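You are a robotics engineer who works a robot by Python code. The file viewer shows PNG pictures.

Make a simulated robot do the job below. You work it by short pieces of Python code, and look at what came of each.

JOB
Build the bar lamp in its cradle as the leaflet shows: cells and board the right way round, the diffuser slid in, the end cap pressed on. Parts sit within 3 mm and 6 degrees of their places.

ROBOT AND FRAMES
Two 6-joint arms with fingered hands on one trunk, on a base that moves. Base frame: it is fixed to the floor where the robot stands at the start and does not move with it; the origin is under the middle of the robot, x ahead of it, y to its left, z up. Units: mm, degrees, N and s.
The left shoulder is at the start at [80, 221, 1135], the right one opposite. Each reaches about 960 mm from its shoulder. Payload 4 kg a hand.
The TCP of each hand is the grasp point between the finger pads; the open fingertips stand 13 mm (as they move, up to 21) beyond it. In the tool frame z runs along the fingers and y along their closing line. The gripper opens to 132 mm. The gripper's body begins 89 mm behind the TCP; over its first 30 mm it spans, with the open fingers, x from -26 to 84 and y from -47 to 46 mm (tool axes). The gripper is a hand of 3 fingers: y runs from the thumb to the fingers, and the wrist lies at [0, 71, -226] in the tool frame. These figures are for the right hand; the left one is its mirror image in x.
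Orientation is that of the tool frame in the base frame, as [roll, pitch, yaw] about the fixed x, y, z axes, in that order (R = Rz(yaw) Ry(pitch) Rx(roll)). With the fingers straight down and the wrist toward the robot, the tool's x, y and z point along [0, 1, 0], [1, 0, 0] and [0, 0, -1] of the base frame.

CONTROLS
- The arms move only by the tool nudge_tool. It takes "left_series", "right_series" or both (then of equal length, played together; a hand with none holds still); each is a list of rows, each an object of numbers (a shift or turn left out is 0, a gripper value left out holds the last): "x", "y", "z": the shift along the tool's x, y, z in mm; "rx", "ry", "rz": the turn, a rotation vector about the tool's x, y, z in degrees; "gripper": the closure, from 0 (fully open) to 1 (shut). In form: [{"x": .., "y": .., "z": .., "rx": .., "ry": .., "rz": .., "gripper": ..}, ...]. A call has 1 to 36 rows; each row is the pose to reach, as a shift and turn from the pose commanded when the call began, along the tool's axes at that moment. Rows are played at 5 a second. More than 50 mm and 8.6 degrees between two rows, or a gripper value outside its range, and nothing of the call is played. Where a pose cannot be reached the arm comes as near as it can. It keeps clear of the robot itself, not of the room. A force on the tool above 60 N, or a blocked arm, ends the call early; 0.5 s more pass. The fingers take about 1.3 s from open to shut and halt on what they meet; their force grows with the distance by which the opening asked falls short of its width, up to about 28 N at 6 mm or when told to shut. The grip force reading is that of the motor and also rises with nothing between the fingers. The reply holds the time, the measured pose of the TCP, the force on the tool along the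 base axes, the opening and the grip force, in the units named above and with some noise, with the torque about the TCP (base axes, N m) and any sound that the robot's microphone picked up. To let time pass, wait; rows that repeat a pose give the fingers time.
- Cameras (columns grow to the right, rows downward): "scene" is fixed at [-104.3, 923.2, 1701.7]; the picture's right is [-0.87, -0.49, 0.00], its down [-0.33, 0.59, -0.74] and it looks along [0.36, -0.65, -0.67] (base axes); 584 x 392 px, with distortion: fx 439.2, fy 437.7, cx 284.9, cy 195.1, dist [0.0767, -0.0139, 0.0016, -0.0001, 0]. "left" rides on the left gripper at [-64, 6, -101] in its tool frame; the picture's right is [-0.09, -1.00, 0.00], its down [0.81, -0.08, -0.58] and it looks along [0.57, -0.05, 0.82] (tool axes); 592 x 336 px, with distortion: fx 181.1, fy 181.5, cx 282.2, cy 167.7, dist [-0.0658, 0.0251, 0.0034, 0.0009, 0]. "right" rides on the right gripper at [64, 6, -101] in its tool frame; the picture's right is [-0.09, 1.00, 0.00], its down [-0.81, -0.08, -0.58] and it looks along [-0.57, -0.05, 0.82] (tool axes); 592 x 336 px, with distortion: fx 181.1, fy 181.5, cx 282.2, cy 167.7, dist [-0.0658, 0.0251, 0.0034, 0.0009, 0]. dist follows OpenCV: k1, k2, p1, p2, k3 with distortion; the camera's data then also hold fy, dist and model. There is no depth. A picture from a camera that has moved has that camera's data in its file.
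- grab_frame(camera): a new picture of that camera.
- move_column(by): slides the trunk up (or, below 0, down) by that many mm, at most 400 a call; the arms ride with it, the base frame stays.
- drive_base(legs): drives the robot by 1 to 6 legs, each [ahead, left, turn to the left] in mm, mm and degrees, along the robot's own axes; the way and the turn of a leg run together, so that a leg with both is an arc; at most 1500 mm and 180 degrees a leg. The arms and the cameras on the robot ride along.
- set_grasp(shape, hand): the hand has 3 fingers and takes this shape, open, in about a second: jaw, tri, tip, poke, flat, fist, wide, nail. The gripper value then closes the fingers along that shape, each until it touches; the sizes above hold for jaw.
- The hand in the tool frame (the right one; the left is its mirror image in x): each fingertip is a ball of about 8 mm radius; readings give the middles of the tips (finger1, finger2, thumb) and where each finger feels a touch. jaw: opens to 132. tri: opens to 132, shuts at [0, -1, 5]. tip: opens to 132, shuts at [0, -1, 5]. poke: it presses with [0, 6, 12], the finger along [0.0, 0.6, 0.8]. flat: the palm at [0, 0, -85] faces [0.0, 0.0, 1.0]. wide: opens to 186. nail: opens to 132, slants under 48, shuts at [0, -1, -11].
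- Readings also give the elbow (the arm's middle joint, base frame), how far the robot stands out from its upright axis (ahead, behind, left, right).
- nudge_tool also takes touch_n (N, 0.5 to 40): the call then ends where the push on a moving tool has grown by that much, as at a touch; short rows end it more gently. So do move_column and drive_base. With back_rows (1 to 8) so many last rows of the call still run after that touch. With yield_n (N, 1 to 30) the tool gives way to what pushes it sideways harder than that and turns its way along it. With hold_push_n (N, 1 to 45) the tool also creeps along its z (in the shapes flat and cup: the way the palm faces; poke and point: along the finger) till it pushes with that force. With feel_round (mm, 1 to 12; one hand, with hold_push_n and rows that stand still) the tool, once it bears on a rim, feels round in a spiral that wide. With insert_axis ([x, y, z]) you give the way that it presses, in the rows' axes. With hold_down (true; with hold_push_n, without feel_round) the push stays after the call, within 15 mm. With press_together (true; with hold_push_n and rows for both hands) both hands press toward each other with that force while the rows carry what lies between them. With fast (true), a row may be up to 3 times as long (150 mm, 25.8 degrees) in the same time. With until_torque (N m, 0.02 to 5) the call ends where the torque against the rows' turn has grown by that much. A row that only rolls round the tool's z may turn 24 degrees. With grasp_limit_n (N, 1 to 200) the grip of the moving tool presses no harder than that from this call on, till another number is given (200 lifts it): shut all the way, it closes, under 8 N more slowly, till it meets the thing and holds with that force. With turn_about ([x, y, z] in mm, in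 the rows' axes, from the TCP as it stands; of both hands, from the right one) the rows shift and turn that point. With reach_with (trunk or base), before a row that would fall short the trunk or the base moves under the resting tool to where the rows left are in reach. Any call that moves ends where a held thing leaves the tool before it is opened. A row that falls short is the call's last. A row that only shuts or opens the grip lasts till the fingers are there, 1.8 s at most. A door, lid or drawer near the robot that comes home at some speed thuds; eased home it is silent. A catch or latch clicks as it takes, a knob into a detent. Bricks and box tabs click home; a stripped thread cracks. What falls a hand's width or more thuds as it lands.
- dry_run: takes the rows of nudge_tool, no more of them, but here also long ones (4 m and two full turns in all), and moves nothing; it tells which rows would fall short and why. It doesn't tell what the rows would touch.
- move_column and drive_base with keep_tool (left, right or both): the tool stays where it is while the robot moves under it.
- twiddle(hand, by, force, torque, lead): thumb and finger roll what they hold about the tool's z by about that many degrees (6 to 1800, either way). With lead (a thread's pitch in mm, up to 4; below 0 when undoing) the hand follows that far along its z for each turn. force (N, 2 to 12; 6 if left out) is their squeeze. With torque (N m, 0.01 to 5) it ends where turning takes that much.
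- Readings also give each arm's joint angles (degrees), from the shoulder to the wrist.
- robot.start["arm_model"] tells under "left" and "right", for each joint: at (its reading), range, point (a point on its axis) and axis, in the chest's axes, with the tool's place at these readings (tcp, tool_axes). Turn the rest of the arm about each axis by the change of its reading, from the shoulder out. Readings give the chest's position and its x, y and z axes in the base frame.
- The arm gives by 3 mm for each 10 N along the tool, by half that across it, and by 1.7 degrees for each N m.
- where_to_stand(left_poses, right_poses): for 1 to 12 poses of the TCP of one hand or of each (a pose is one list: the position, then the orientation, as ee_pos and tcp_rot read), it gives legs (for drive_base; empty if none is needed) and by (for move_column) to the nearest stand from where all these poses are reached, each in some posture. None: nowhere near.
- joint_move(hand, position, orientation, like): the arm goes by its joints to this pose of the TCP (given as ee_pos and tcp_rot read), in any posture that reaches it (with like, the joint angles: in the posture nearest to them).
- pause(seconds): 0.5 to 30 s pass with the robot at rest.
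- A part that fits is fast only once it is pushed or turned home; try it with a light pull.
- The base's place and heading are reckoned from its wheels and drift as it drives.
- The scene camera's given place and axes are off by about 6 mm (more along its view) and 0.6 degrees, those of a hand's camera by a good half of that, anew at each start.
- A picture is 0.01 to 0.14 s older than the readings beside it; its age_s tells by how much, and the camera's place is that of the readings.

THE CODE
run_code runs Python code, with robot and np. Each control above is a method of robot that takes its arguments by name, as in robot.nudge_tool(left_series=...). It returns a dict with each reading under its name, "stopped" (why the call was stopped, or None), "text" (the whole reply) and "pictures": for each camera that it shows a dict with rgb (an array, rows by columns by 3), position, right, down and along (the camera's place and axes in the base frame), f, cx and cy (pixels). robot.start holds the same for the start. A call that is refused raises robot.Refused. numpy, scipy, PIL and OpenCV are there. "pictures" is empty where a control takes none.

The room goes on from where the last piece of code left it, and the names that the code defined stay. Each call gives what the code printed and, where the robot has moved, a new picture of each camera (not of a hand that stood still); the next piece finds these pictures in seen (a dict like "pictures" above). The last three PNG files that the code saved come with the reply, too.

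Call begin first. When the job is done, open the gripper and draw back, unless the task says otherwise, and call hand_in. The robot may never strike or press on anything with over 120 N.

Request:
begin()

```text
The code runs in /workdir/runs/start0.
time_s: 0.0
left_ee_pos: [282.6, 428.3, 559.0]
left_tcp_rot: [159.2, -20.1, 93.8]
left_ft_force: [0.0, -0.2, 0.0]
left_ft_torque: [-0.01, 0.02, 0.0]
left_opening: 131.7
left_grip_force: 0.0
left_shape: jaw
left_fingertips: [[-12.1, 74.6, 5.2], [12.6, 73.4, 4.8], [-1.2, -75.0, 4.8]]
left_joint angles: [33.2, -23.5, 0.0, 121.0, -27.2, -103.8, -31.1]
left_elbow: [-15.6, 159.8, 776.5]
right_ee_pos: [258.0, -222.0, 1188.3]
right_tcp_rot: [-179.9, 0.0, 90.0]
right_ft_force: [-0.7, -0.3, 0.1]
right_ft_torque: [-0.01, 0.01, 0.02]
right_opening: 132.0
right_grip_force: 0.0
right_shape: jaw
right_fingertips: [[12.6, 74.2, 5.3], [-11.9, 74.4, 5.4], [-0.3, -75.0, 3.8]]
right_joint angles: [0.3, 78.0, 0.0, 130.2, 0.2, 111.8, -0.1]
right_elbow: [451.6, -225.7, 1093.8]
trunk travel left (down, up): [-387.0, 453.0]
robot x, y, heading: [5.5, -1.0, 0.2]
stands out: [525.0, 290.0, 447.0, 293.0]
chest position: [1.1, 0.6, 1135.2]
chest axes: [[1.0, 0.0, -0.0018], [0.0, 1.0, -0.0001], [0.0018, 0.0001, 1.0]]
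at 0 s; pictures: scene, right, left
```

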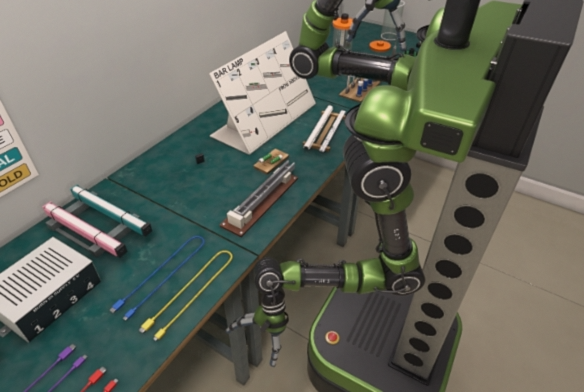

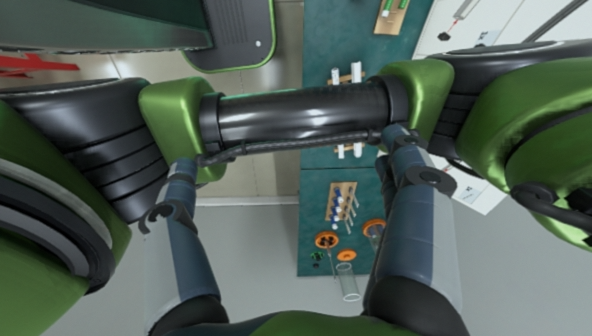

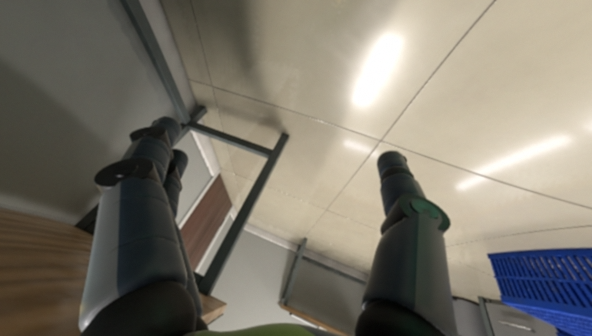

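```python
import numpy as np, cv2
from PIL import Image
print(robot.start.keys())
for k,v in robot.start['pictures'].items():
    print(k,{a:(b if a!='rgb' else b.shape) for a,b in v.items()})
print(robot.start['arm_model'])
def crop(p,box,s,name):
    im=Image.fromarray(p['rgb']).crop(box)
    im=im.resize((int(im.width*s),int(im.height*s)),Image.BICUBIC); im.save(name)
crop(robot.start['pictures']['scene'],(170,20,380,250),5,'a.png')
```

```text
dict_keys(['stopped', 'text', 'time_s', 'left_ee_pos', 'left_tcp_rot', 'left_ft_force', 'left_ft_torque', 'left_opening', 'left_grip_force', 'left_shape', 'left_fingertips', 'left_joint angles', 'left_elbow', 'right_ee_pos', 'right_tcp_rot', 'right_ft_force', 'right_ft_torque', 'right_opening', 'right_grip_force', 'right_shape', 'right_fingertips', 'right_joint angles', 'right_elbow', 'trunk travel left (down, up)', 'robot x, y, heading', 'stands out', 'chest position', 'chest axes', 'pictures', 'arm_model'])
scene {'position': array([-104.3,  923.2, 1701.7]), 'right': array([-0.8725, -0.4886,  0.    ]), 'down': array([-0.3279,  0.5855, -0.7414]), 'along': array([ 0.3622, -0.6468, -0.6711]), 'f': 439.2, 'cx': 284.9, 'cy': 195.1, 'fy': 437.7, 'dist': array([ 0.0767, -0.0139,  0.0016, -0.0001,  0.    ]), 'model': 'radial', 'age_s': 0.05, 'rgb': (392, 584, 3)}
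right {'position': array([ 263.3, -157.4, 1286.3]), 'right': array([ 9.955e-01, -9.530e-02,  2.000e-04]), 'down': array([-0.0781, -0.8149,  0.5742]), 'along': array([-0.0546, -0.5717, -0.8187]), 'f': 181.1, 'cx': 282.2, 'cy': 167.7, 'fy': 181.5, 'dist': array([-0.0658,  0.0251,  0.0034,  0.0009,  0.    ]), 'model': 'radial', 'age_s': 0.035, 'rgb': (336, 592, 3)}
left {'position': array([258.5, 332.1, 628. ]), 'right': array([-0.9312, -0.0259, -0.3634]), 'down': array([-0.3124,  0.5704,  0.7596]), 'along': array([ 0.1876,  0.821 , -0.5393]), 'f': 181.1, 'cx': 282.2, 'cy': 167.7, 'fy': 181.5, 'dist': array([-0.0658,  0.0251,  0.0034,  0.0009,  0.    ]), 'model': 'radial', 'age_s': 0.029, 'rgb': (336, 592, 3)}
{'left': {'at': [33.19, -23.54, 0.0, 120.95, -27.18, -103.76, -31.1], 'range': [[-107.0, 107.0], [-66.0, 124.0], [0.0, 0.0], [2.0, 147.0], [-164.0, 164.0], [-115.0, 115.0], [-172.0, 172.0]], 'point': [[77.8, 220.8, 103.9], [78.0, 220.8, 0.3], [40.6, 196.2, -102.9], [-17.6, 157.8, -358.8], [77.4, 219.9, -382.2], [270.3, 346.2, -351.8], [246.1, 367.4, -414.0]], 'axis': [[-0.0018, -0.0001, 1.0], [0.5474, -0.8369, 0.0009], [0.0, 0.0, 0.0], [0.5474, -0.8369, 0.0009], [-0.8297, -0.5428, -0.1304], [0.537, -0.7122, -0.452], [0.3455, -0.3031, 0.8881]], 'slides': [False, False, False, False, False, False, False], 'tcp': [280.0, 428.2, -573.4], 'tool_axes': [[-0.0623, 0.9369, 0.344], [0.9394, -0.0614, 0.3374], [0.3372, 0.3442, -0.8763]]}, 'right': {'at': [0.25, 77.99, 0.0, 130.24, 0.17, 111.81, -0.13], 'range': [[-107.0, 107.0], [-66.0, 124.0], [0.0, 0.0], [2.0, 147.0], [-164.0, 164.0], [-115.0, 115.0], [-172.0, 172.0]], 'point': [[77.8, -220.9, 103.9], [78.0, -220.9, 0.3], [188.1, -221.4, -22.9], [452.7, -222.5, -40.0], [434.2, -222.5, 74.4], [323.8, -222.0, 279.1], [278.9, -222.0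, 225.3]], 'axis': [[0.0018, 0.0001, -1.0], [-0.0044, -1.0, -0.0001], [0.0, 0.0, 0.0], [-0.0044, -1.0, -0.0001], [-0.4747, 0.002, 0.8802], [-0.0018, -1.0, 0.0014], [-0.6409, 0.0001, -0.7677]], 'slides': [False, False, False, False, False, False, False], 'tcp': [253.7, -222.0, 53.3], 'tool_axes': [[0.0001, 1.0, 0.0001], [1.0, -0.0001, 0.0025], [0.0025, 0.0001, -1.0]]}}
at 0 s; pictures: a.png
```

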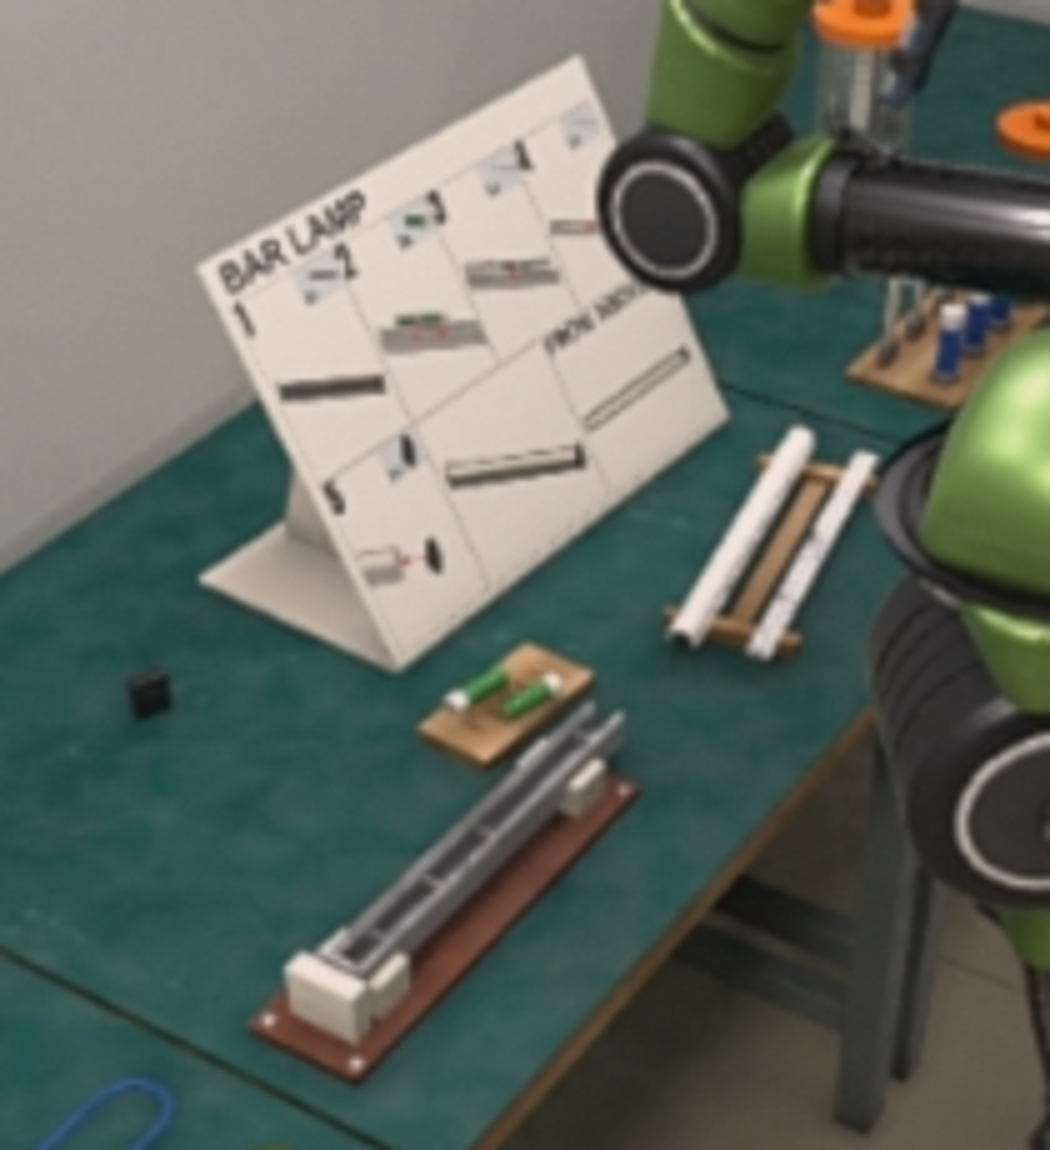

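```python
from scipy.spatial.transform import Rotation as Rot
def Kd(p):
    return np.array([[p['f'],0,p['cx']],[0,p.get('fy',p['f']),p['cy']],[0,0,1.]]), np.array(p['dist'],float)
def Rc(p): return np.array([p['right'],p['down'],p['along']]).T
def ray(p,u,v):
    K,d=Kd(p)
    n=cv2.undistortPointsIter(np.array([[[u,v]]],float),K,d,None,None,(3,100,1e-9))[0,0]
    r=Rc(p)@np.array([n[0],n[1],1.]); return np.array(p['position'],float), r/np.linalg.norm(r)
def onz(p,u,v,z):
    o,r=ray(p,u,v); return o+r*(z-o[2])/r[2]
def proj(p,P):
    K,d=Kd(p); P=np.atleast_2d(np.array(P,float))
    c=(P-p['position'])@Rc(p)
    return cv2.projectPoints(c,np.zeros(3),np.zeros(3),K,d)[0][:,0]
def tri(obs):
    A=np.zeros((3,3));b=np.zeros(3)
    for p,u,v in obs:
        o,r=ray(p,u,v);M=np.eye(3)-np.outer(r,r);A+=M;b+=M@o
    X=np.linalg.solve(A,b)
    return X,[np.round(proj(p,X)[0]-[u,v],1) for p,u,v in obs]
S0=robot.start['pictures']['scene'];R0=robot.start['pictures']['right']
crop(R0,(280,0,520,320),4,'a.png')
crop(S0,(280,0,440,170),6,'b.png')
```

```text
at 0 s; pictures: a.png, b.png
```

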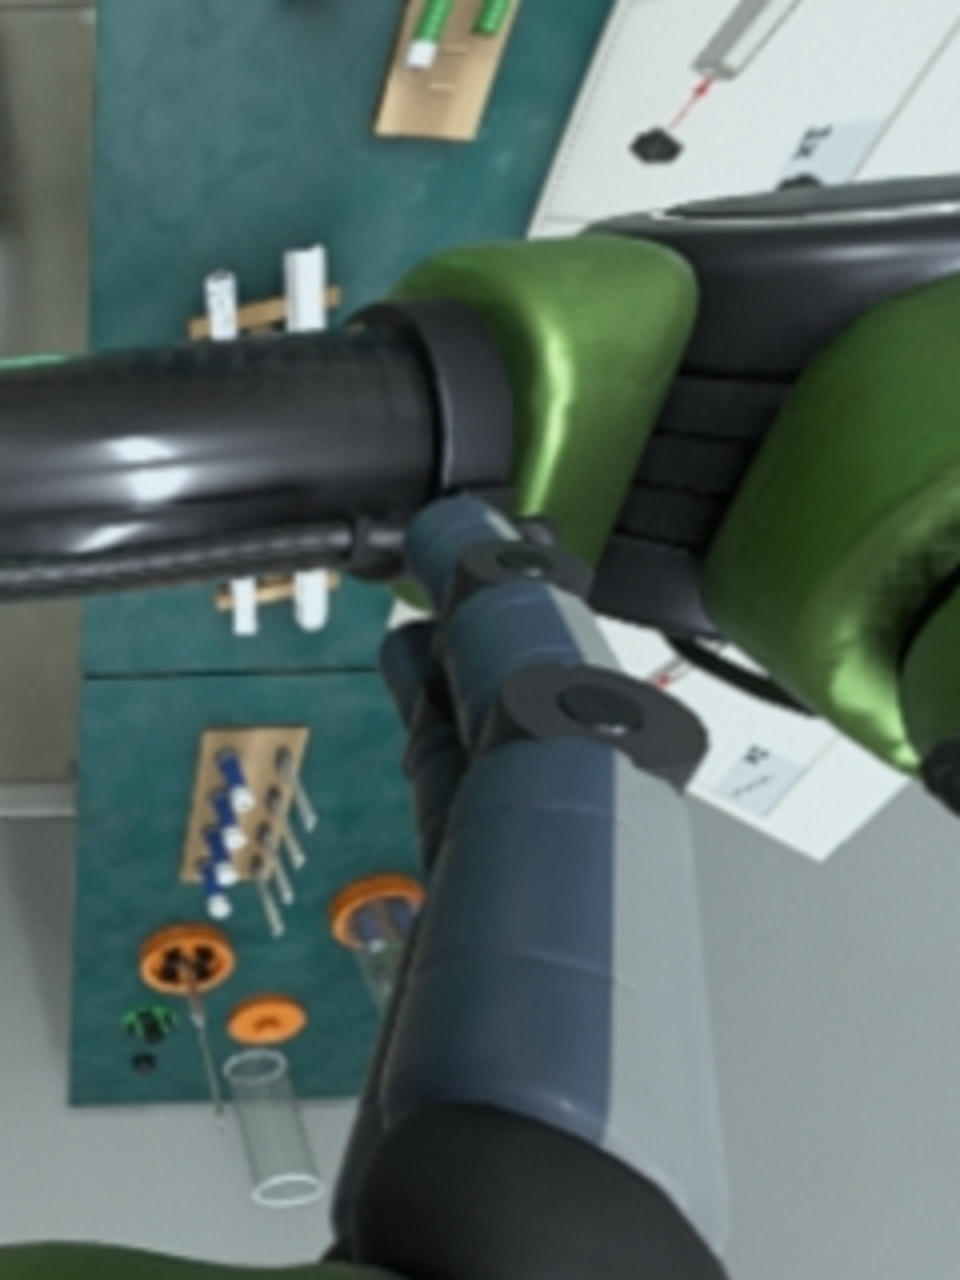

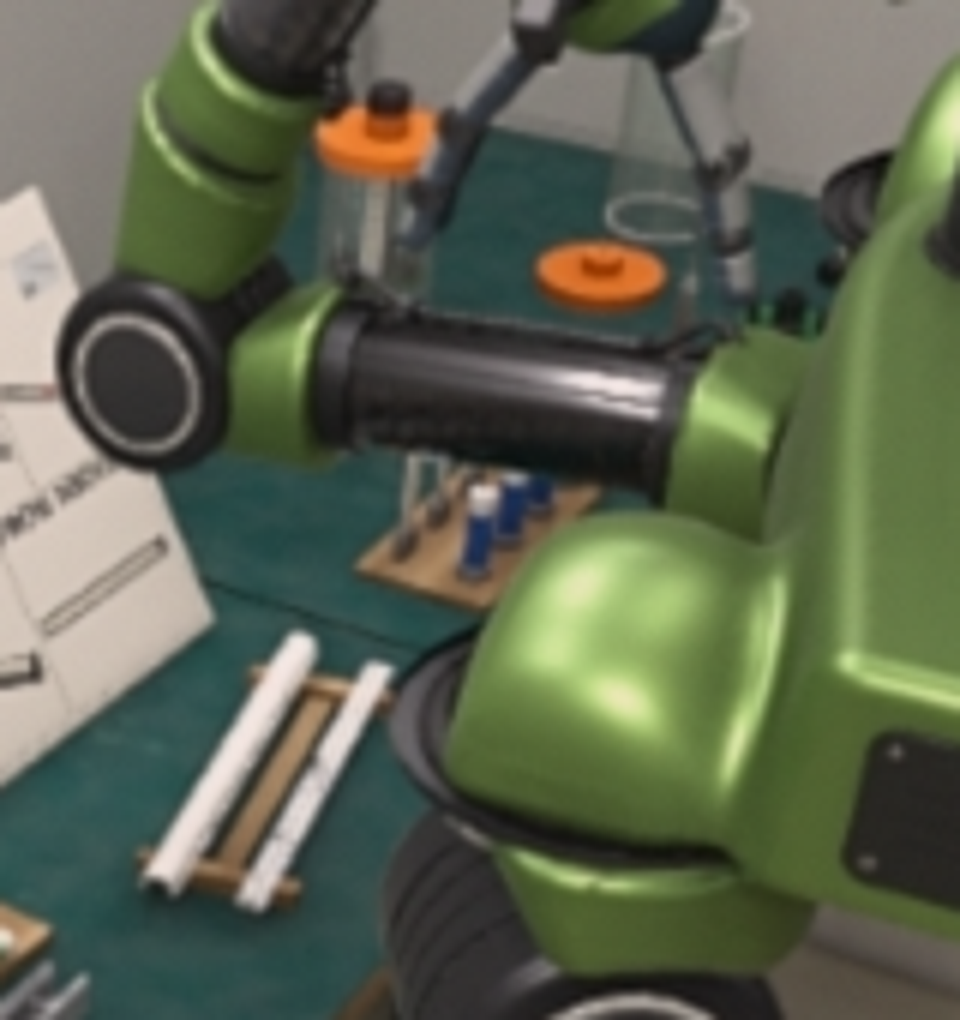

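```python
def r_(x,y): return (R0,280+x/4-.5,y/4-.5)
def s_(x,y): return (S0,280+x/6-.5,y/6-.5)
def s5(x,y): return (S0,170+x/5-.5,20+y/5-.5)
print(tri([r_(307,729),s_(357,567)]))
print(tri([r_(267,1020),s_(602,272)]))
print(tri([r_(474,140),s5(528,644)]))
print(tri([r_(375,135),s5(594,678)]))
z=760
for n,(x,y) in dict(cap=(150,705),cradle1=(252,1025),cradle2=(355,1080),cradle3=(638,790),leaf1=(400,670),leaf2=(728,415),leaf3=(200,580),edge1=(480,1145),edge2=(870,715),cell=(490,700),dif1=(685,635),dif2=(800,432),b1=(760,650),b2=(865,455)).items():
    print(n,onz(*s5(x,y),z).round(0))
```

```text
(array([ 479.32311443, -568.4126354 ,  814.25961985]), [array([ 0.7, -0.1]), array([0.6, 0.2])])
(array([ 442.34950618, -861.36561571,  910.74948543]), [array([-1.6,  1.1]), array([-1.8,  0.6])])
(array([ 536.72367753, -159.14728976,  782.81819202]), [array([ 2.5, -0.5]), array([1.2, 0.8])])
(array([ 479.79327779, -152.01187108,  779.2508237 ]), [array([ 2.1, -0.6]), array([1.1, 0.7])])
cap [752.   4. 760.]
cradle1 [509. 224. 760.]
cradle2 [431. 231. 760.]
cradle3 [411. -81. 760.]
leaf1 [ 623. -116.  760.]
leaf2 [ 576. -548.  760.]
leaf3 [ 814. -138.  760.]
edge1 [342. 238. 760.]
edge2 [ 309. -232.  760.]
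cell [ 548. -118.  760.]
dif1 [ 465. -254.  760.]
dif2 [ 512. -552.  760.]
b1 [ 409. -263.  760.]
b2 [ 451. -545.  760.]
at 0 s; pictures: none, as the robot has not moved
```

```python
from scipy.optimize import least_squares
AM=robot.start['arm_model']
ST=dict(robot.start)
def upd(r):
    global ST
    ST={**ST,**{k:v for k,v in r.items() if k!='pictures'}}; return r
def chest():
    return np.array(ST['chest position'],float), np.array(ST['chest axes'],float).T
def fk(h,q,dz=0,full=False):
    m=AM[h];R=np.eye(3);t=np.zeros(3);pts=[]
    for i in range(7):
        p=np.array(m['point'][i]);a=np.array(m['axis'][i])
        pts.append(R@p+t)
        if np.linalg.norm(a)<.5: continue
        Ri=Rot.from_rotvec(a/np.linalg.norm(a)*np.radians(q[i]-m['at'][i])).as_matrix()
        t=t+R@(p-Ri@p);R=R@Ri
    P=R@np.array(m['tcp'])+t;Rt=R@np.array(m['tool_axes']).T
    c,C=chest();c=c+[0,0,dz]
    if full: return C@P+c,C@Rt,np.array([C@p+c for p in pts])
    return C@P+c,C@Rt
def rpy2R(o): return Rot.from_euler('xyz',o,degrees=True).as_matrix()
def R2rpy(R): return Rot.from_matrix(R).as_euler('xyz',degrees=True)
IDX=[0,1,3,4,5,6]
def ik1(h,P,R,q0,dz=0):
    rg=np.array(AM[h]['range'])[IDX]
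    def f(x):
        q=np.zeros(7);q[IDX]=x;p,r=fk(h,q,dz)
        return np.r_[p-P,200*Rot.from_matrix(r@R.T).as_rotvec()]
    x0=np.clip(np.array(q0,float)[IDX],rg[:,0]+.1,rg[:,1]-.1)
    s=least_squares(f,x0,bounds=(rg[:,0],rg[:,1]),max_nfev=60)
    q=np.zeros(7);q[IDX]=s.x
    return q,np.linalg.norm(s.fun)
def ikall(h,P,R,dz=0,n=14):
    rs=np.random.RandomState(0);rg=np.array(AM[h]['range']);out=[]
    for i in range(n):
        q,e=ik1(h,np.array(P,float),R,rg[:,0]+(rg[:,1]-rg[:,0])*rs.uniform(.15,.85,7),dz)
        if e<1 and not any(np.abs(q-o).max()<3 for o in out): out.append(q)
    return out
def Rdown(yaw): return rpy2R([180,0,yaw])
np.set_printoptions(suppress=True,precision=1,linewidth=150)
print(fk('right',ST['right_joint angles']))
for dz in (0,150,300):
  for yaw in (-90,0,90,180):
    print(dz,yaw,ikall('right',[460,-50,850],Rdown(yaw),dz,8))
```

```text
(array([ 254.9, -221.7, 1188.2]), array([[ 0.,  1.,  0.],
       [ 1., -0., -0.],
       [-0.,  0., -1.]]))
0 -90 [array([-28.8,  18.9,   0. , 132.6, 160.2, 113.9,  14.5]), array([ -28.8,   18.9,    0. ,  132.6,  -19.8, -113.9, -165.5])]
0 0 []
0 90 []
0 180 []
150 -90 [array([-28.8,   2. ,   0. , 122.7, 162. ,  88.5,  23.3]), array([ -28.8,    2. ,    0. ,  122.7,  -18. ,  -88.5, -156.7])]
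150 0 [array([ -14.7,    7.6,    0. ,  115.8, -139.5,  106.7,  -57.4]), array([ -14.7,    7.6,    0. ,  115.8,   40.5, -106.6,  122.6])]
150 90 []
150 180 []
300 -90 [array([-28.8,  -4.2,   0. , 103.4, 159.9,  64.3,  31.8]), array([ -28.8,   -4.2,    0. ,  103.4,  -20.1,  -64.3, -148.2])]
300 0 [array([ -14.7,    1.8,    0. ,   96.8, -141.5,   87.4,  -73.2]), array([-14.7,   1.8,   0. ,  96.8,  38.5, -87.4, 106.8])]
300 90 []
300 180 []
at 0 s; pictures: none, as the robot has not moved
```

```python
for z in (760,780,800,820):
    print(z,[onz(*r_(x,y),z)[:2] for x,y in [(97,20),(90,300),(82,670),(70,1100)]],[onz(*s5(x,y),z)[:2] for x,y in [(470,1145),(870,710)]], onz(S0,140,391,z)[:2])
crop(S0,(180,220,460,392),4,'a.png')
print(fk('left',ST['left_joint angles'],full=True))
```

```text
760 [array([318.4, -85.3]), array([ 309. , -229.9]), array([ 291.2, -527.9]), array([  242.5, -1336.4])] [array([346.8, 240.8]), array([ 311.3, -237. ])] [369.1 702.4]
780 [array([316.3, -88. ]), array([ 307.2, -227.2]), array([ 290.2, -513.8]), array([  243.3, -1291.6])] [array([337.2, 255.3]), array([ 302.5, -212.4])] [359.  707.1]
800 [array([314.2, -90.7]), array([ 305.5, -224.4]), array([ 289.1, -499.7]), array([  244. , -1246.8])] [array([327.6, 269.8]), array([ 293.7, -187.8])] [349.  711.8]
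820 [array([312.1, -93.5]), array([ 303.8, -221.7]), array([ 288.1, -485.7]), array([  244.8, -1202. ])] [array([318. , 284.3]), array([ 284.9, -163.1])] [338.9 716.5]
(array([280.3, 429.1, 561.8]), array([[-0.1,  0.9,  0.3],
       [ 0.9, -0.1,  0.3],
       [ 0.3,  0.3, -0.9]]), array([[  79.1,  221.4, 1238.9],
       [  79.1,  221.4, 1135.3],
       [  41.6,  196.8, 1032.2],
       [ -16.9,  158.5,  776.3],
       [  78.1,  220.6,  752.9],
       [ 270.9,  346.9,  783.3],
       [ 246.7,  368.2,  721.2]]))
at 0 s; pictures: a.png
```

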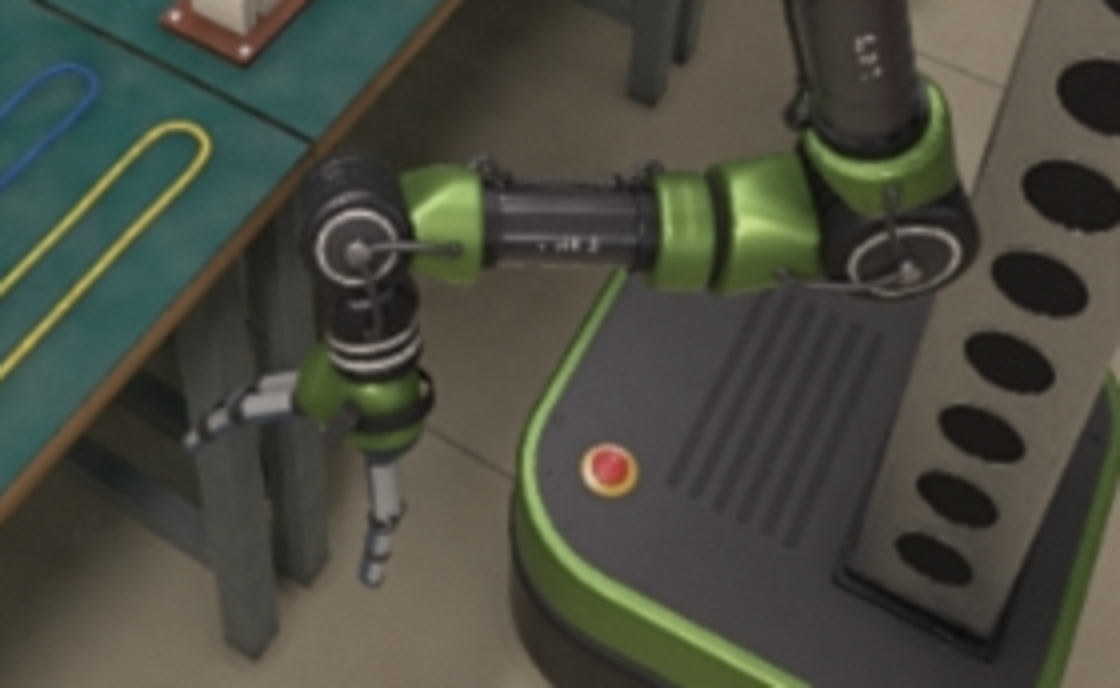

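```python
def pose(h): return np.array(ST[h+'_ee_pos'],float), rpy2R(ST[h+'_tcp_rot'])
def mkrow(dp,rv,g=None):
    r=dict(x=float(dp[0]),y=float(dp[1]),z=float(dp[2]),rx=float(rv[0]),ry=float(rv[1]),rz=float(rv[2]))
    if g is not None: r['gripper']=float(g)
    return r
def rows_to(h,P=None,R=None,step=35,astep=7,g=None,d=None):
    P0,R0_=pose(h)
    if d is not None: P=P0+np.array(d,float)
    P=P0 if P is None else np.array(P,float); R=R0_ if R is None else R
    dp=R0_.T@(P-P0); rv=np.degrees(Rot.from_matrix(R0_.T@R).as_rotvec())
    n=max(1,int(np.ceil(max(np.linalg.norm(dp)/step,np.linalg.norm(rv)/astep))))
    return [mkrow(dp*i/n,rv*i/n,g) for i in range(1,n+1)]
def show(h,r=None):
    print(h,'pos',ST[h+'_ee_pos'],'rot',ST[h+'_tcp_rot'],'F',ST[h+'_ft_force'],'T',ST[h+'_ft_torque'],'open',ST[h+'_opening'],'grip',ST[h+'_grip_force'],'q',ST[h+'_joint angles'], ('STOP: '+str(r['stopped'])) if r and r['stopped'] else '')
    if r:
        for l in r['text'].split('\n'):
            k=l.split(':')[0]
            if k not in robot.start and l.strip(): print('   >',l)
def mv(h,P=None,R=None,step=35,astep=7,g=None,d=None,hold=0,quiet=False,**kw):
    rows=rows_to(h,P,R,step,astep,g,d); rows+= [rows[-1]]*hold
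    assert len(rows)<=36,len(rows)
    r=upd(robot.nudge_tool(**{h+'_series':rows},**kw))
    if not quiet or r['stopped']: show(h,r)
    return r
def dry(h,P=None,R=None,**kw):
    r=robot.dry_run(**{h+'_series':rows_to(h,P,R,**kw)}); print(r['text'])
dry('left',d=[-90,40,0])
r=mv('left',d=[-90,40,0],step=20)
print(r['text'])
```

```text
left hand would fall short: row 1, 2, 3 (row 1: the arm would meet the robot's body; short by 29.0 mm and 0.0 degrees; the last pose is in reach with the trunk moved by -100.0 mm; with reach_with the robot looks for a place from which the rows are in reach)
left fingertips at the last pose, as now bent (base frame): [[263.0, 454.0, 577.0], [262.0, 477.0, 585.0], [122.0, 474.0, 532.0]]
left pos [277.5, 430.6, 560.7] rot [159.2, -20.1, 93.8] F [0.2, 0.4, 0.0] T [0.02, 0.01, -0.01] open 131.7 grip 0.1 q [34.2, -24.0, 0.0, 121.3, -27.3, -103.3, -32.0] 
   > left hand out of reach, approached as far as the arm can: row 1 (row 1: the arm would meet the robot's body; short by 15.0 mm and 0.0 degrees)
   > left joints allow a turn about the tool's z of: [0.0, -180.0]
time_s: 0.8
left_ee_pos: [277.5, 430.6, 560.7]
left_tcp_rot: [159.2, -20.1, 93.8]
left_ft_force: [0.2, 0.4, 0.0]
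left_ft_torque: [0.02, 0.01, -0.01]
left_opening: 131.7
left_grip_force: 0.1
left_shape: jaw
left_fingertips: [[-12.1, 74.6, 5.2], [12.6, 73.4, 4.8], [-1.2, -75.0, 4.8]]
left_joint angles: [34.2, -24.0, 0.0, 121.3, -27.3, -103.3, -32.0]
left_elbow: [-17.3, 154.8, 778.5]
left hand out of reach, approached as far as the arm can: row 1 (row 1: the arm would meet the robot's body; short by 15.0 mm and 0.0 degrees)
right_ee_pos: [258.1, -221.9, 1188.4]
right_tcp_rot: [-179.9, 0.0, 90.0]
right_ft_force: [0.4, 0.2, 0.2]
right_ft_torque: [0.02, 0.0, -0.02]
right_opening: 132.0
right_grip_force: 0.1
right_shape: jaw
right_fingertips: [[12.6, 74.2, 5.3], [-11.9, 74.4, 5.4], [-0.3, -75.0, 3.8]]
right_joint angles: [0.2, 78.0, 0.0, 130.2, 0.1, 111.8, -0.1]
right_elbow: [451.6, -225.7, 1093.8]
left joints allow a turn about the tool's z of: [0.0, -180.0]
trunk travel left (down, up): [-387.0, 453.0]
robot x, y, heading: [5.5, -1.0, 0.2]
stands out: [525.0, 290.0, 449.0, 293.0]
chest position: [1.1, 0.6, 1135.2]
chest axes: [[1.0, 0.0, -0.0018], [0.0, 1.0, -0.0001], [0.0018, 0.0001, 1.0]]
at 1 s; pictures: scene, left
```

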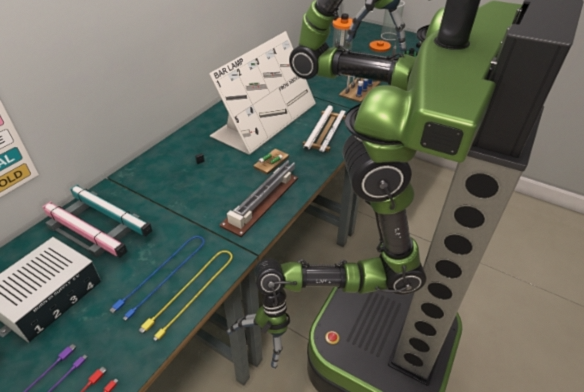

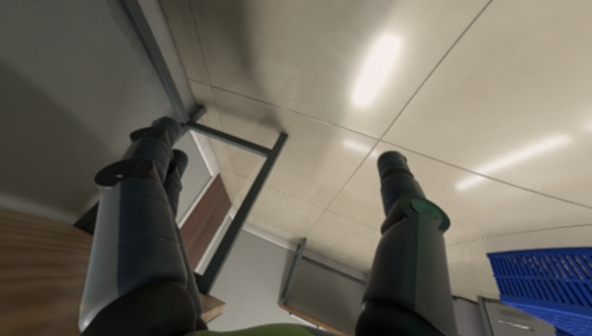

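```python
L=seen['left']
print([onz(L,u,v,0) for u,v in [(490,255),(590,250),(500,300)]])
r=upd(robot.drive_base(legs=[[-130,0,0]])); print(r['stopped'],r['robot x, y, heading']); show('left',r)
```

```text
[array([-877.8, 1468.9,    0. ]), array([-898.5, 1132.2,    0. ]), array([-1507.9,  2136.7,     0. ])]
None [-131.9, 0.8, -0.4]
left pos [149.2, 429.9, 560.0] rot [159.3, -20.1, 93.7] F [-0.7, 0.0, 0.0] T [0.0, -0.03, 0.02] open 131.7 grip 0.0 q [34.1, -23.9, 0.0, 121.2, -27.3, -103.3, -31.9]
at 3 s; pictures: scene, right, left
```

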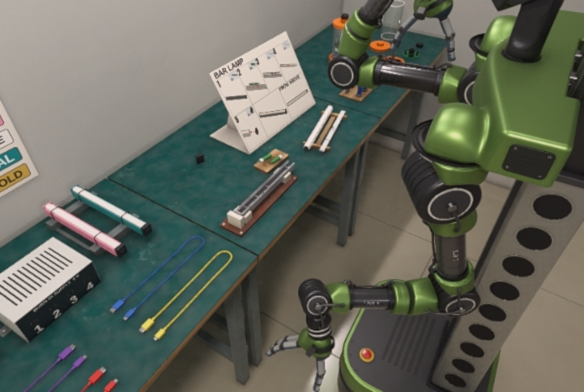

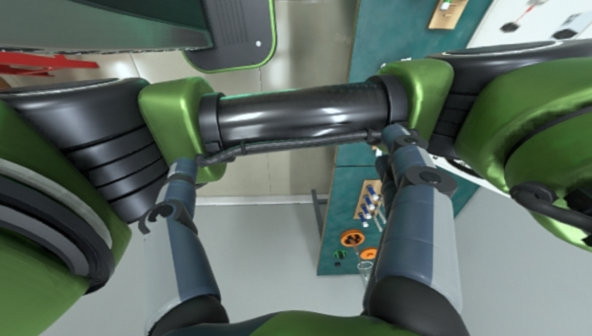

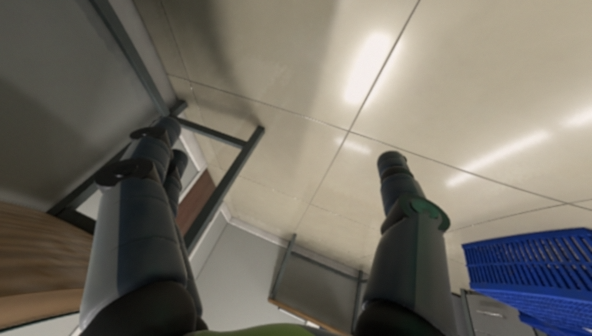

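```python
r=upd(robot.move_column(by=300)); print(r['stopped'],r['chest position']); show('left'); show('right')
CP={'right':np.array([64,6,-101.]),'left':np.array([-64,6,-101.])}
def camR(h,p):
    P,R=pose(h); return R.T@(p['position']-P), R.T@Rc(p)
CT={}
for h in ('left','right'):
    P=np.array(robot.start[h+'_ee_pos']);R=rpy2R(robot.start[h+'_tcp_rot']);p=robot.start['pictures'][h]
    CT[h]=(R.T@(p['position']-P),Rot.from_matrix(R.T@Rc(p)).as_matrix()); print(CT[h][0],np.round(CT[h][1]*100))
def campose(h,C,target,roll):
    a=np.array(target,float)-C;a/=np.linalg.norm(a)
    rt=np.cross(a,[0,0,1.]) if abs(a[2])<.98 else np.array([0,-1.,0]); rt-=a*(a@rt); rt/=np.linalg.norm(rt);dn=np.cross(a,rt)
    Rw=np.array([rt,dn,a]).T@Rot.from_euler('z',roll,degrees=True).as_matrix()
    R=Rw@CT[h][1].T
    return np.array(C,float)-R@CT[h][0],R
def margin(h,q):
    rg=np.array(AM[h]['range'])[IDX];x=np.array(q)[IDX];return np.minimum(x-rg[:,0],rg[:,1]-x).min()
for roll in range(0,360,45):
    P,R=campose('right',np.array([400,-320,1050.]),[650,-320,900],roll)
    print(roll,P,R2rpy(R),[(q,round(margin('right',q))) for q in ikall('right',P,R,n=8)])
```

```text
None [-125.0, 0.3, 1434.5]
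left pos [148.7, 430.0, 858.7] rot [159.3, -20.1, 93.7] F [-0.5, 0.5, 0.3] T [-0.02, -0.01, -0.01] open 131.7 grip 0.1 q [34.2, -23.9, 0.0, 121.1, -27.3, -103.2, -31.9] 
right pos [131.1, -221.5, 1486.5] rot [-179.9, 0.0, 90.0] F [0.6, 0.2, 0.8] T [0.0, 0.02, -0.01] open 132.0 grip 0.1 q [0.2, 77.8, 0.0, 130.3, 0.1, 111.9, -0.1] 
[ -64.9    6.1 -101.7] [[  -9.   81.   57.]
 [-100.   -7.   -5.]
 [   0.  -57.   82.]]
[ 64.6   5.1 -98. ] [[-10. -81. -57.]
 [100.  -8.  -5.]
 [ -0. -57.  82.]]
0 [ 502.4 -320.9  992.3] [ 53.3 -83.2 126.7] [(array([ 27.9,  -1.1,   0. ,  84.7,  92.2, -67.8, -13.6]), 47), (array([ 27.9,  -1.1,   0. ,  84.7, -87.8,  67.8, 166.4]), 6)]
45 [ 501.6 -322.9  991. ] [ -97.8  -57.8 -107.4] [(array([ 11.6,  -7.3,   0. ,  88.8, -41.4,  33.4, 161.1]), 11), (array([ 11.6,  -7.3,   0. ,  88.8, 138.5, -33.3, -18.9]), 25)]
90 [ 500.3 -323.2  988.8] [-116.9  -22.1 -118.4] [(array([  -3.5,   -4.7,    0. ,   95.6, -113.9,  -29. ,  -91.8]), 50), (array([-3.5, -4.7,  0. , 95.6, 66.1, 29. , 88.2]), 51)]
135 [ 499.2 -321.7  987.1] [-140.9    8.2 -139.4] [(array([  -5.1,    4.2,    0. ,  100.9,  -66.9,  -58.6, -107. ]), 46), (array([ -5.1,   4.2,   0. , 100.9, 113.1,  58.6,  73. ]), 46)]
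180 [ 499.1 -319.1  986.8] [-177.5   23.9 -174. ] [(array([  3.6,  13.3,   0. , 101.9, -38.3, -85.4, -97.5]), 30), (array([  3.6,  13.3,   0. , 101.9, 141.7,  85.4,  82.5]), 22)]
225 [ 499.9 -317.1  988.1] [142.9  14.9 148.2] [(array([  16.4,   17.8,    0. ,   97.9,   -6.9, -101.9,  -76.5]), 13)]
270 [ 501.2 -316.8  990.3] [115.6 -12.3 123.5] [(array([  27.5,   15.8,    0. ,   91.2, -152.2,  103.4,  129.1]), 12), (array([  27.5,   15.8,    0. ,   91.2,   27.8, -103.4,  -50.9]), 12)]
315 [ 502.2 -318.3  992. ] [ 96.2 -46.9 109.5] [(array([  32.6,    8.5,    0. ,   85.7, -119.5,   91.6,  151.1]), 21), (array([ 32.6,   8.5,   0. ,  85.7,  60.5, -91.6, -28.9]), 23)]
at 7 s; pictures: scene, right, left
```

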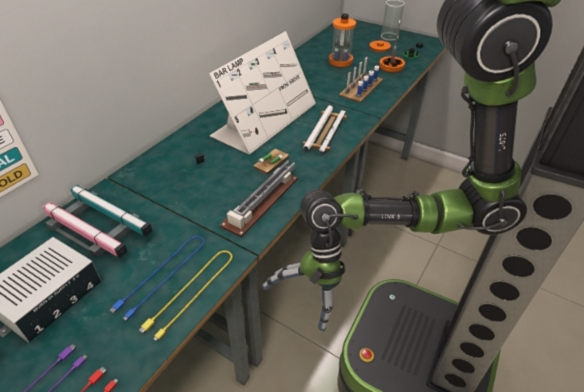

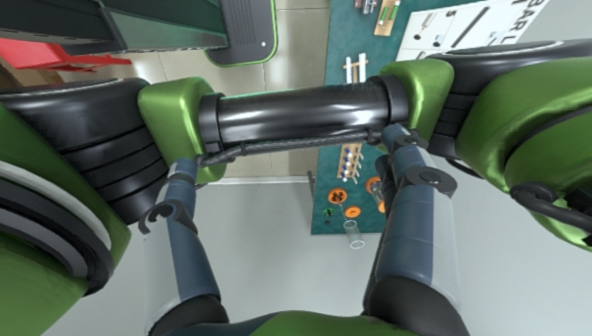

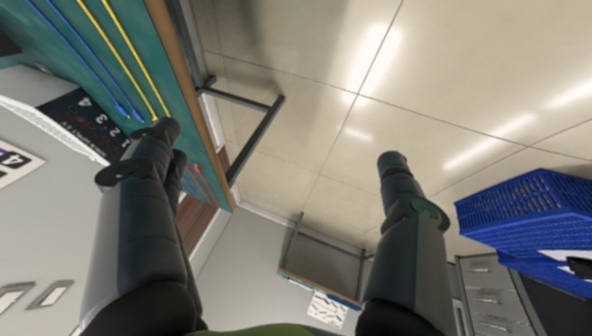

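```python
CT['right']=(CP['right'],CT['right'][1]);CT['left']=(CP['left'],CT['left'][1])
def jm(h,P,R,like):
    q,e=ik1(h,np.array(P,float),R,like); print('plan',q,round(e,1))
    r=upd(robot.joint_move(hand=h,position=[float(a) for a in P],orientation=[float(a) for a in R2rpy(R)],like=[float(a) for a in q])); show(h,r); return r
P,R=campose('right',np.array([340,-320,1120.]),[650,-320,900],180)
r=jm('right',P,R,[3.6,13,0,100,-38,-85,-97])
```

```text
plan [   4.1   11.     0.   117.4  -38.6  -98.8 -108.9] 0.0
right pos [435.6, -320.3, 1046.0] rot [-178.1, 19.3, -174.1] F [-0.6, -0.5, -0.7] T [0.0, 0.03, -0.01] open 132.0 grip 0.0 q [4.2, 11.2, 0.0, 117.4, -38.5, -99.1, -109.1]
at 14 s; pictures: scene, right
```

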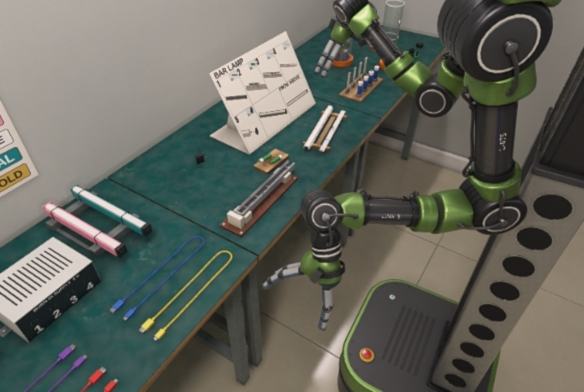

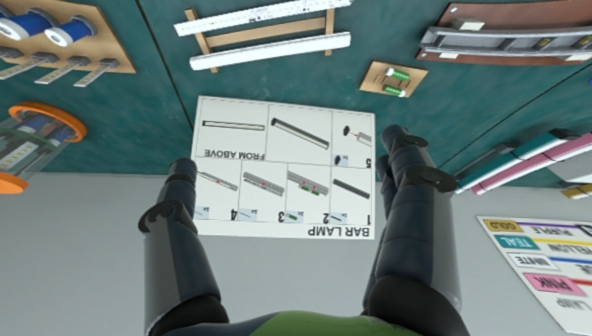

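```python
R1=seen['right'];S1=seen['scene']
c_tl=tri([(R1,375,239),s5(197,268)]);c_tr=tri([(R1,192,235),s5(580,55)]);c_bl=tri([(R1,374,112),s5(400,670)]);c_br=tri([(R1,199,96),s5(728,415)])
for c in (c_tl,c_tr,c_bl,c_br):print(c)
im=Image.fromarray(R1['rgb']).rotate(180).crop((190,80,420,260)).resize((1150,900),Image.BICUBIC);im.save('a.png')
```

```text
(array([ 757.8, -114.8, 1025.7]), [array([-0.6,  3.9]), array([0.6, 2.7])])
(array([ 690.5, -496.7, 1039.4]), [array([-4.4,  7. ]), array([-0.5,  4. ])])
(array([ 608.9, -101.9,  770.4]), [array([-0.2,  1.9]), array([0.9, 0.9])])
(array([ 545.7, -485.8,  798.9]), [array([0.2, 0.8]), array([0.3, 0.3])])
at 14 s; pictures: a.png
```

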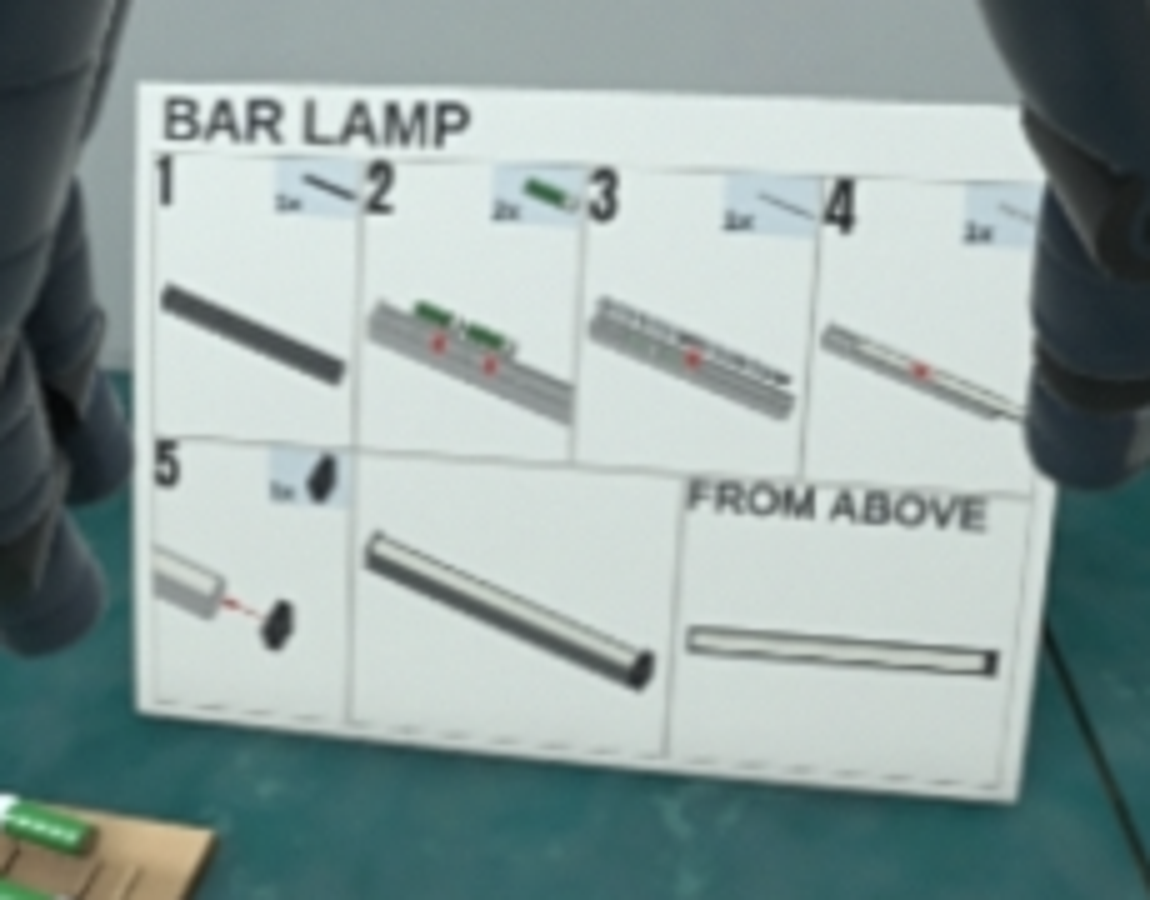

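```python
LO=np.array([607,-103,772.]);LU=np.array([-0.155,-0.988,0]);LU/=np.linalg.norm(LU)
hz=np.cross([0,0,1],LU); LV=hz*0.5+np.array([0,0,.866]); LN=np.cross(LU,LV); print(hz*100,LN*100)
def onplane(p,u,v,O,N):
    o,r=ray(p,u,v);return o+r*((O-o)@N)/(r@N)
def rect(p,O,U,V,ur,vr,s,name=None,interp=cv2.INTER_CUBIC):
    us=np.arange(ur[0],ur[1],1/s);vs=np.arange(vr[1],vr[0],-1/s)
    G=np.array(O,float)+us[None,:,None]*np.array(U)+vs[:,None,None]*np.array(V)
    c=(G-p['position'])@Rc(p);z=np.maximum(c[...,2],1e-3);x=c[...,0]/z;y=c[...,1]/z
    k1,k2,p1,p2,k3=p['dist'];r2=x*x+y*y;f=1+k1*r2+k2*r2*r2
    xd=x*f+2*p1*x*y+p2*(r2+2*x*x);yd=y*f+p1*(r2+2*y*y)+2*p2*x*y
    out=cv2.remap(p['rgb'],(p['f']*xd+p['cx']).astype(np.float32),(p['fy']*yd+p['cy']).astype(np.float32),interp)
    if name: Image.fromarray(out).save(name)
    return out
for n,(x,y) in dict(p2=(465,335),p3=(690,355),p4=(920,370),p5=(240,600),fin=(510,610),ab=(840,650)).items():
    X=onplane(R1,591-(190+x/5),335-(80+y/5),LO,LN);print(n,(X-LO)@LU,(X-LO)@LV)
def leafpose(u,v,d,tilt=12):
    # tool z ~ into sheet, tool x ~ down the sheet
    z=-LN*np.cos(np.radians(tilt))-LV*np.sin(np.radians(tilt)); y=-LU; x=np.cross(y,z)
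    R=np.array([x,y,z]).T
    T=LO+u*LU+v*LV
    dirc=R@np.array([-0.33,0,0.944]); C=T-dirc*d
    P=C-R@CP['right']
    tips=[P+R@np.array(t) for t in ([28,82,21],[-28,82,21],[28,-84,21],[-28,-84,21])]
    print('clear',min((t-LO)@LN for t in tips),P)
    return P,R
P,R=leafpose(190,180,180)
print(ik1('right',P,R,ST['right_joint angles']))
dry('right',P,R)
```

```text
[ 98.8 -15.5   0. ] [-85.6  13.4  50. ]
p2 149.72402094269594 185.66555675310403
p3 244.4448651778535 184.76081432096984
p4 336.0221093517506 186.16054999338255
p5 51.909471952923234 58.73993682393485
fin 177.15489902447158 69.79524698619659
ab 317.20319935231583 68.81575069421204
clear 40.093147730381006 [ 618.  -303.1  977.4]
(array([ -1.5,  20.7,   0. ,  80.9, -51.2, -70.7, -57.3]), np.float64(6.744569989609264e-13))
every row is in reach
right fingertips at the last pose, as now bent (base frame): [[625.0, -230.0, 966.0], [640.0, -232.0, 984.0], [608.0, -378.0, 976.0]]
at 14 s; pictures: scene
```

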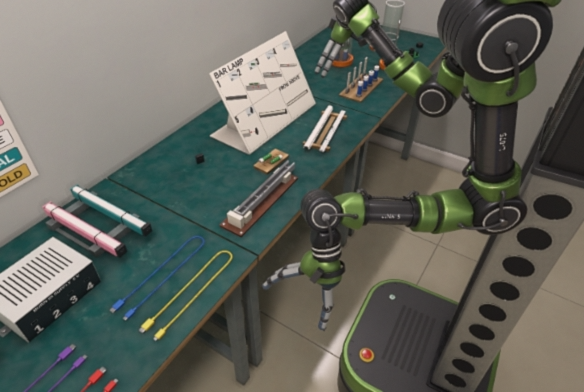

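```python
def grab(c):
    r=robot.grab_frame(camera=c); upd(r); return r['pictures'][c]
def grabavg(c,n=4):
    ps=[grab(c) for i in range(n)]
    p=dict(ps[0]);p['rgb']=np.mean([q['rgb'] for q in ps],0).round().astype(np.uint8)
    p['position']=np.mean([q['position'] for q in ps],0)
    M=Rot.from_matrix([Rc(q) for q in ps]).mean().as_matrix();p['right'],p['down'],p['along']=M.T
    return p
r=mv('right',P,R,step=25,astep=5)
A=grabavg('right')
rect(A,LO,LU,LV,(90,300),(120,270),6,'a.png');
```

```text
right pos [617.7, -305.2, 977.3] rot [-179.9, 48.2, 171.2] F [-0.5, 0.0, 0.5] T [0.03, 0.0, -0.03] open 132.0 grip 0.0 q [-1.3, 20.3, 0.0, 81.5, -51.2, -70.5, -57.4] 
   > right joints allow a turn about the tool's z of: [250.0, -80.0]
at 16 s; pictures: scene, right, a.png
```

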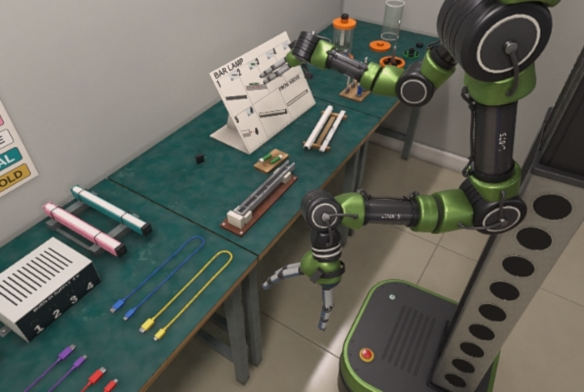

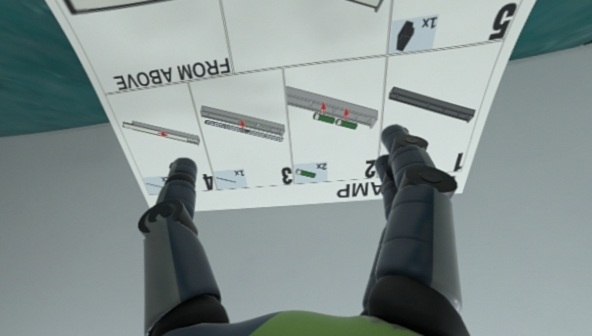

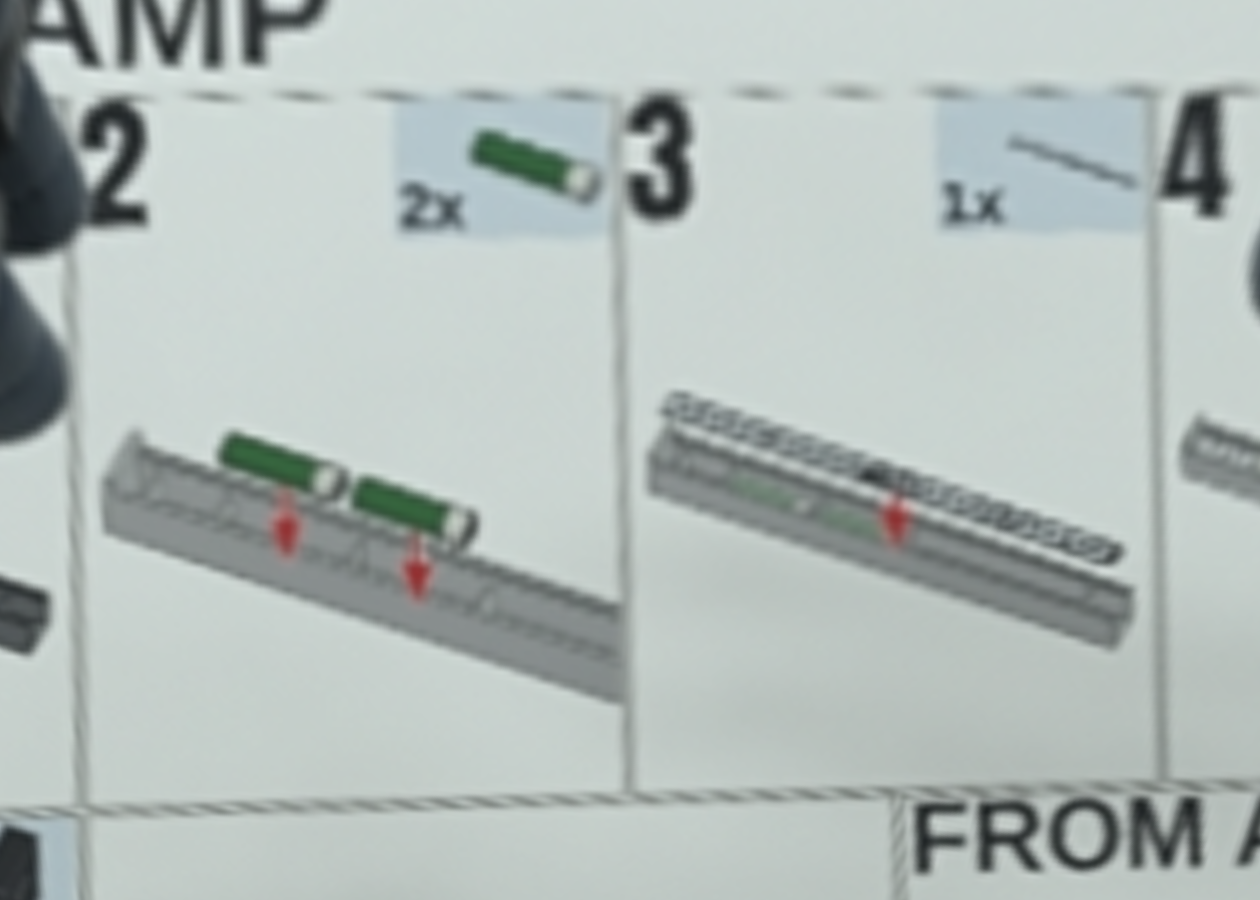

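```python
def r1(x,y): return (R1,591-(190+(x+.5)/5-.5),335-(80+(y+.5)/5-.5))
def fromrect(p,O,U,V,ur,vr,s,x,y):
    X=np.array(O,float)+(ur[0]+x/s)*np.array(U)+(vr[1]-y/s)*np.array(V);u,v=proj(p,X)[0];return (p,u,v)
fa=lambda x,y:fromrect(A,LO,LU,LV,(90,300),(120,270),6,x,y)
pts=[]
for a,b in [((440,346),(287,535)),((491,366),(417,578)),((693,359),(896,522)),((354,448),(83,810)),((573,462),(631,797)),((802,474),(1165,783)),((545,192),(525,160))]:
    X,e=tri([r1(*a),fa(*b)]);pts.append(X);print(X,e,(X-LO)@LN)
```

```text
[ 676.3 -253.1  928. ] [array([0.1, 0. ]), array([-0.2, -0. ])] -1.4347107285732734
[ 676.2 -274.   918.5] [array([0.2, 0.1]), array([-0.4, -0.2])] -8.966201076739319
[ 674.6 -360.6  923.6] [array([0.2, 0.4]), array([-0.5, -0.7])] -16.553092086289375
[ 670.6 -210.2  879.2] [array([-0.1,  0.3]), array([ 0.3, -0.7])] -15.215517036655163
[ 661.5 -309.4  877.9] [array([0. , 0.1]), array([-0. , -0.2])] -21.32704924416175
[ 648.4 -408.5  880.3] [array([ 0. , -0.3]), array([0.2, 0.6])] -22.251590175495842
[ 712.7 -298.1  981.8] [array([-0., -0.]), array([0.1, 0. ])] -11.694261195985105
at 16 s; pictures: none, as the robot has not moved
```

```python
LO2=LO-LN*13
def leafpose2(u,v,d,tilt=0):
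    z=-LN*np.cos(np.radians(tilt))-LV*np.sin(np.radians(tilt)); y=-LU; x=np.cross(y,z)
    R=np.array([x,y,z]).T
    T=LO2+u*LU+v*LV
    C=T-z*d
    P=C-R@CP['right']
    tips=[P+R@np.array(t) for t in ([22,82,13],[-22,82,13],[10,-84,13],[-10,-84,13])]
    print('clear',min((t-LO2)@LN for t in tips),P)
    return P,R
P,R=leafpose2(245,180,140,-8)
r=mv('right',P,R,step=15,astep=4,touch_n=4)
A2=grabavg('right')
rect(A2,LO2,LU,LV,(190,310),(145,225),10,'a.png');
```

```text
clear 31.5908499690424 [ 656.1 -364.8  995.3]
right pos [656.1, -362.3, 995.3] rot [179.3, 68.0, 170.4] F [-0.6, -0.2, -0.1] T [0.01, 0.01, 0.0] open 132.0 grip 0.2 q [4.4, 20.0, 0.0, 74.0, -64.6, -50.4, -34.3] 
   > right joints allow a turn about the tool's z of: [260.0, -70.0]
at 19 s; pictures: scene, right, a.png
```

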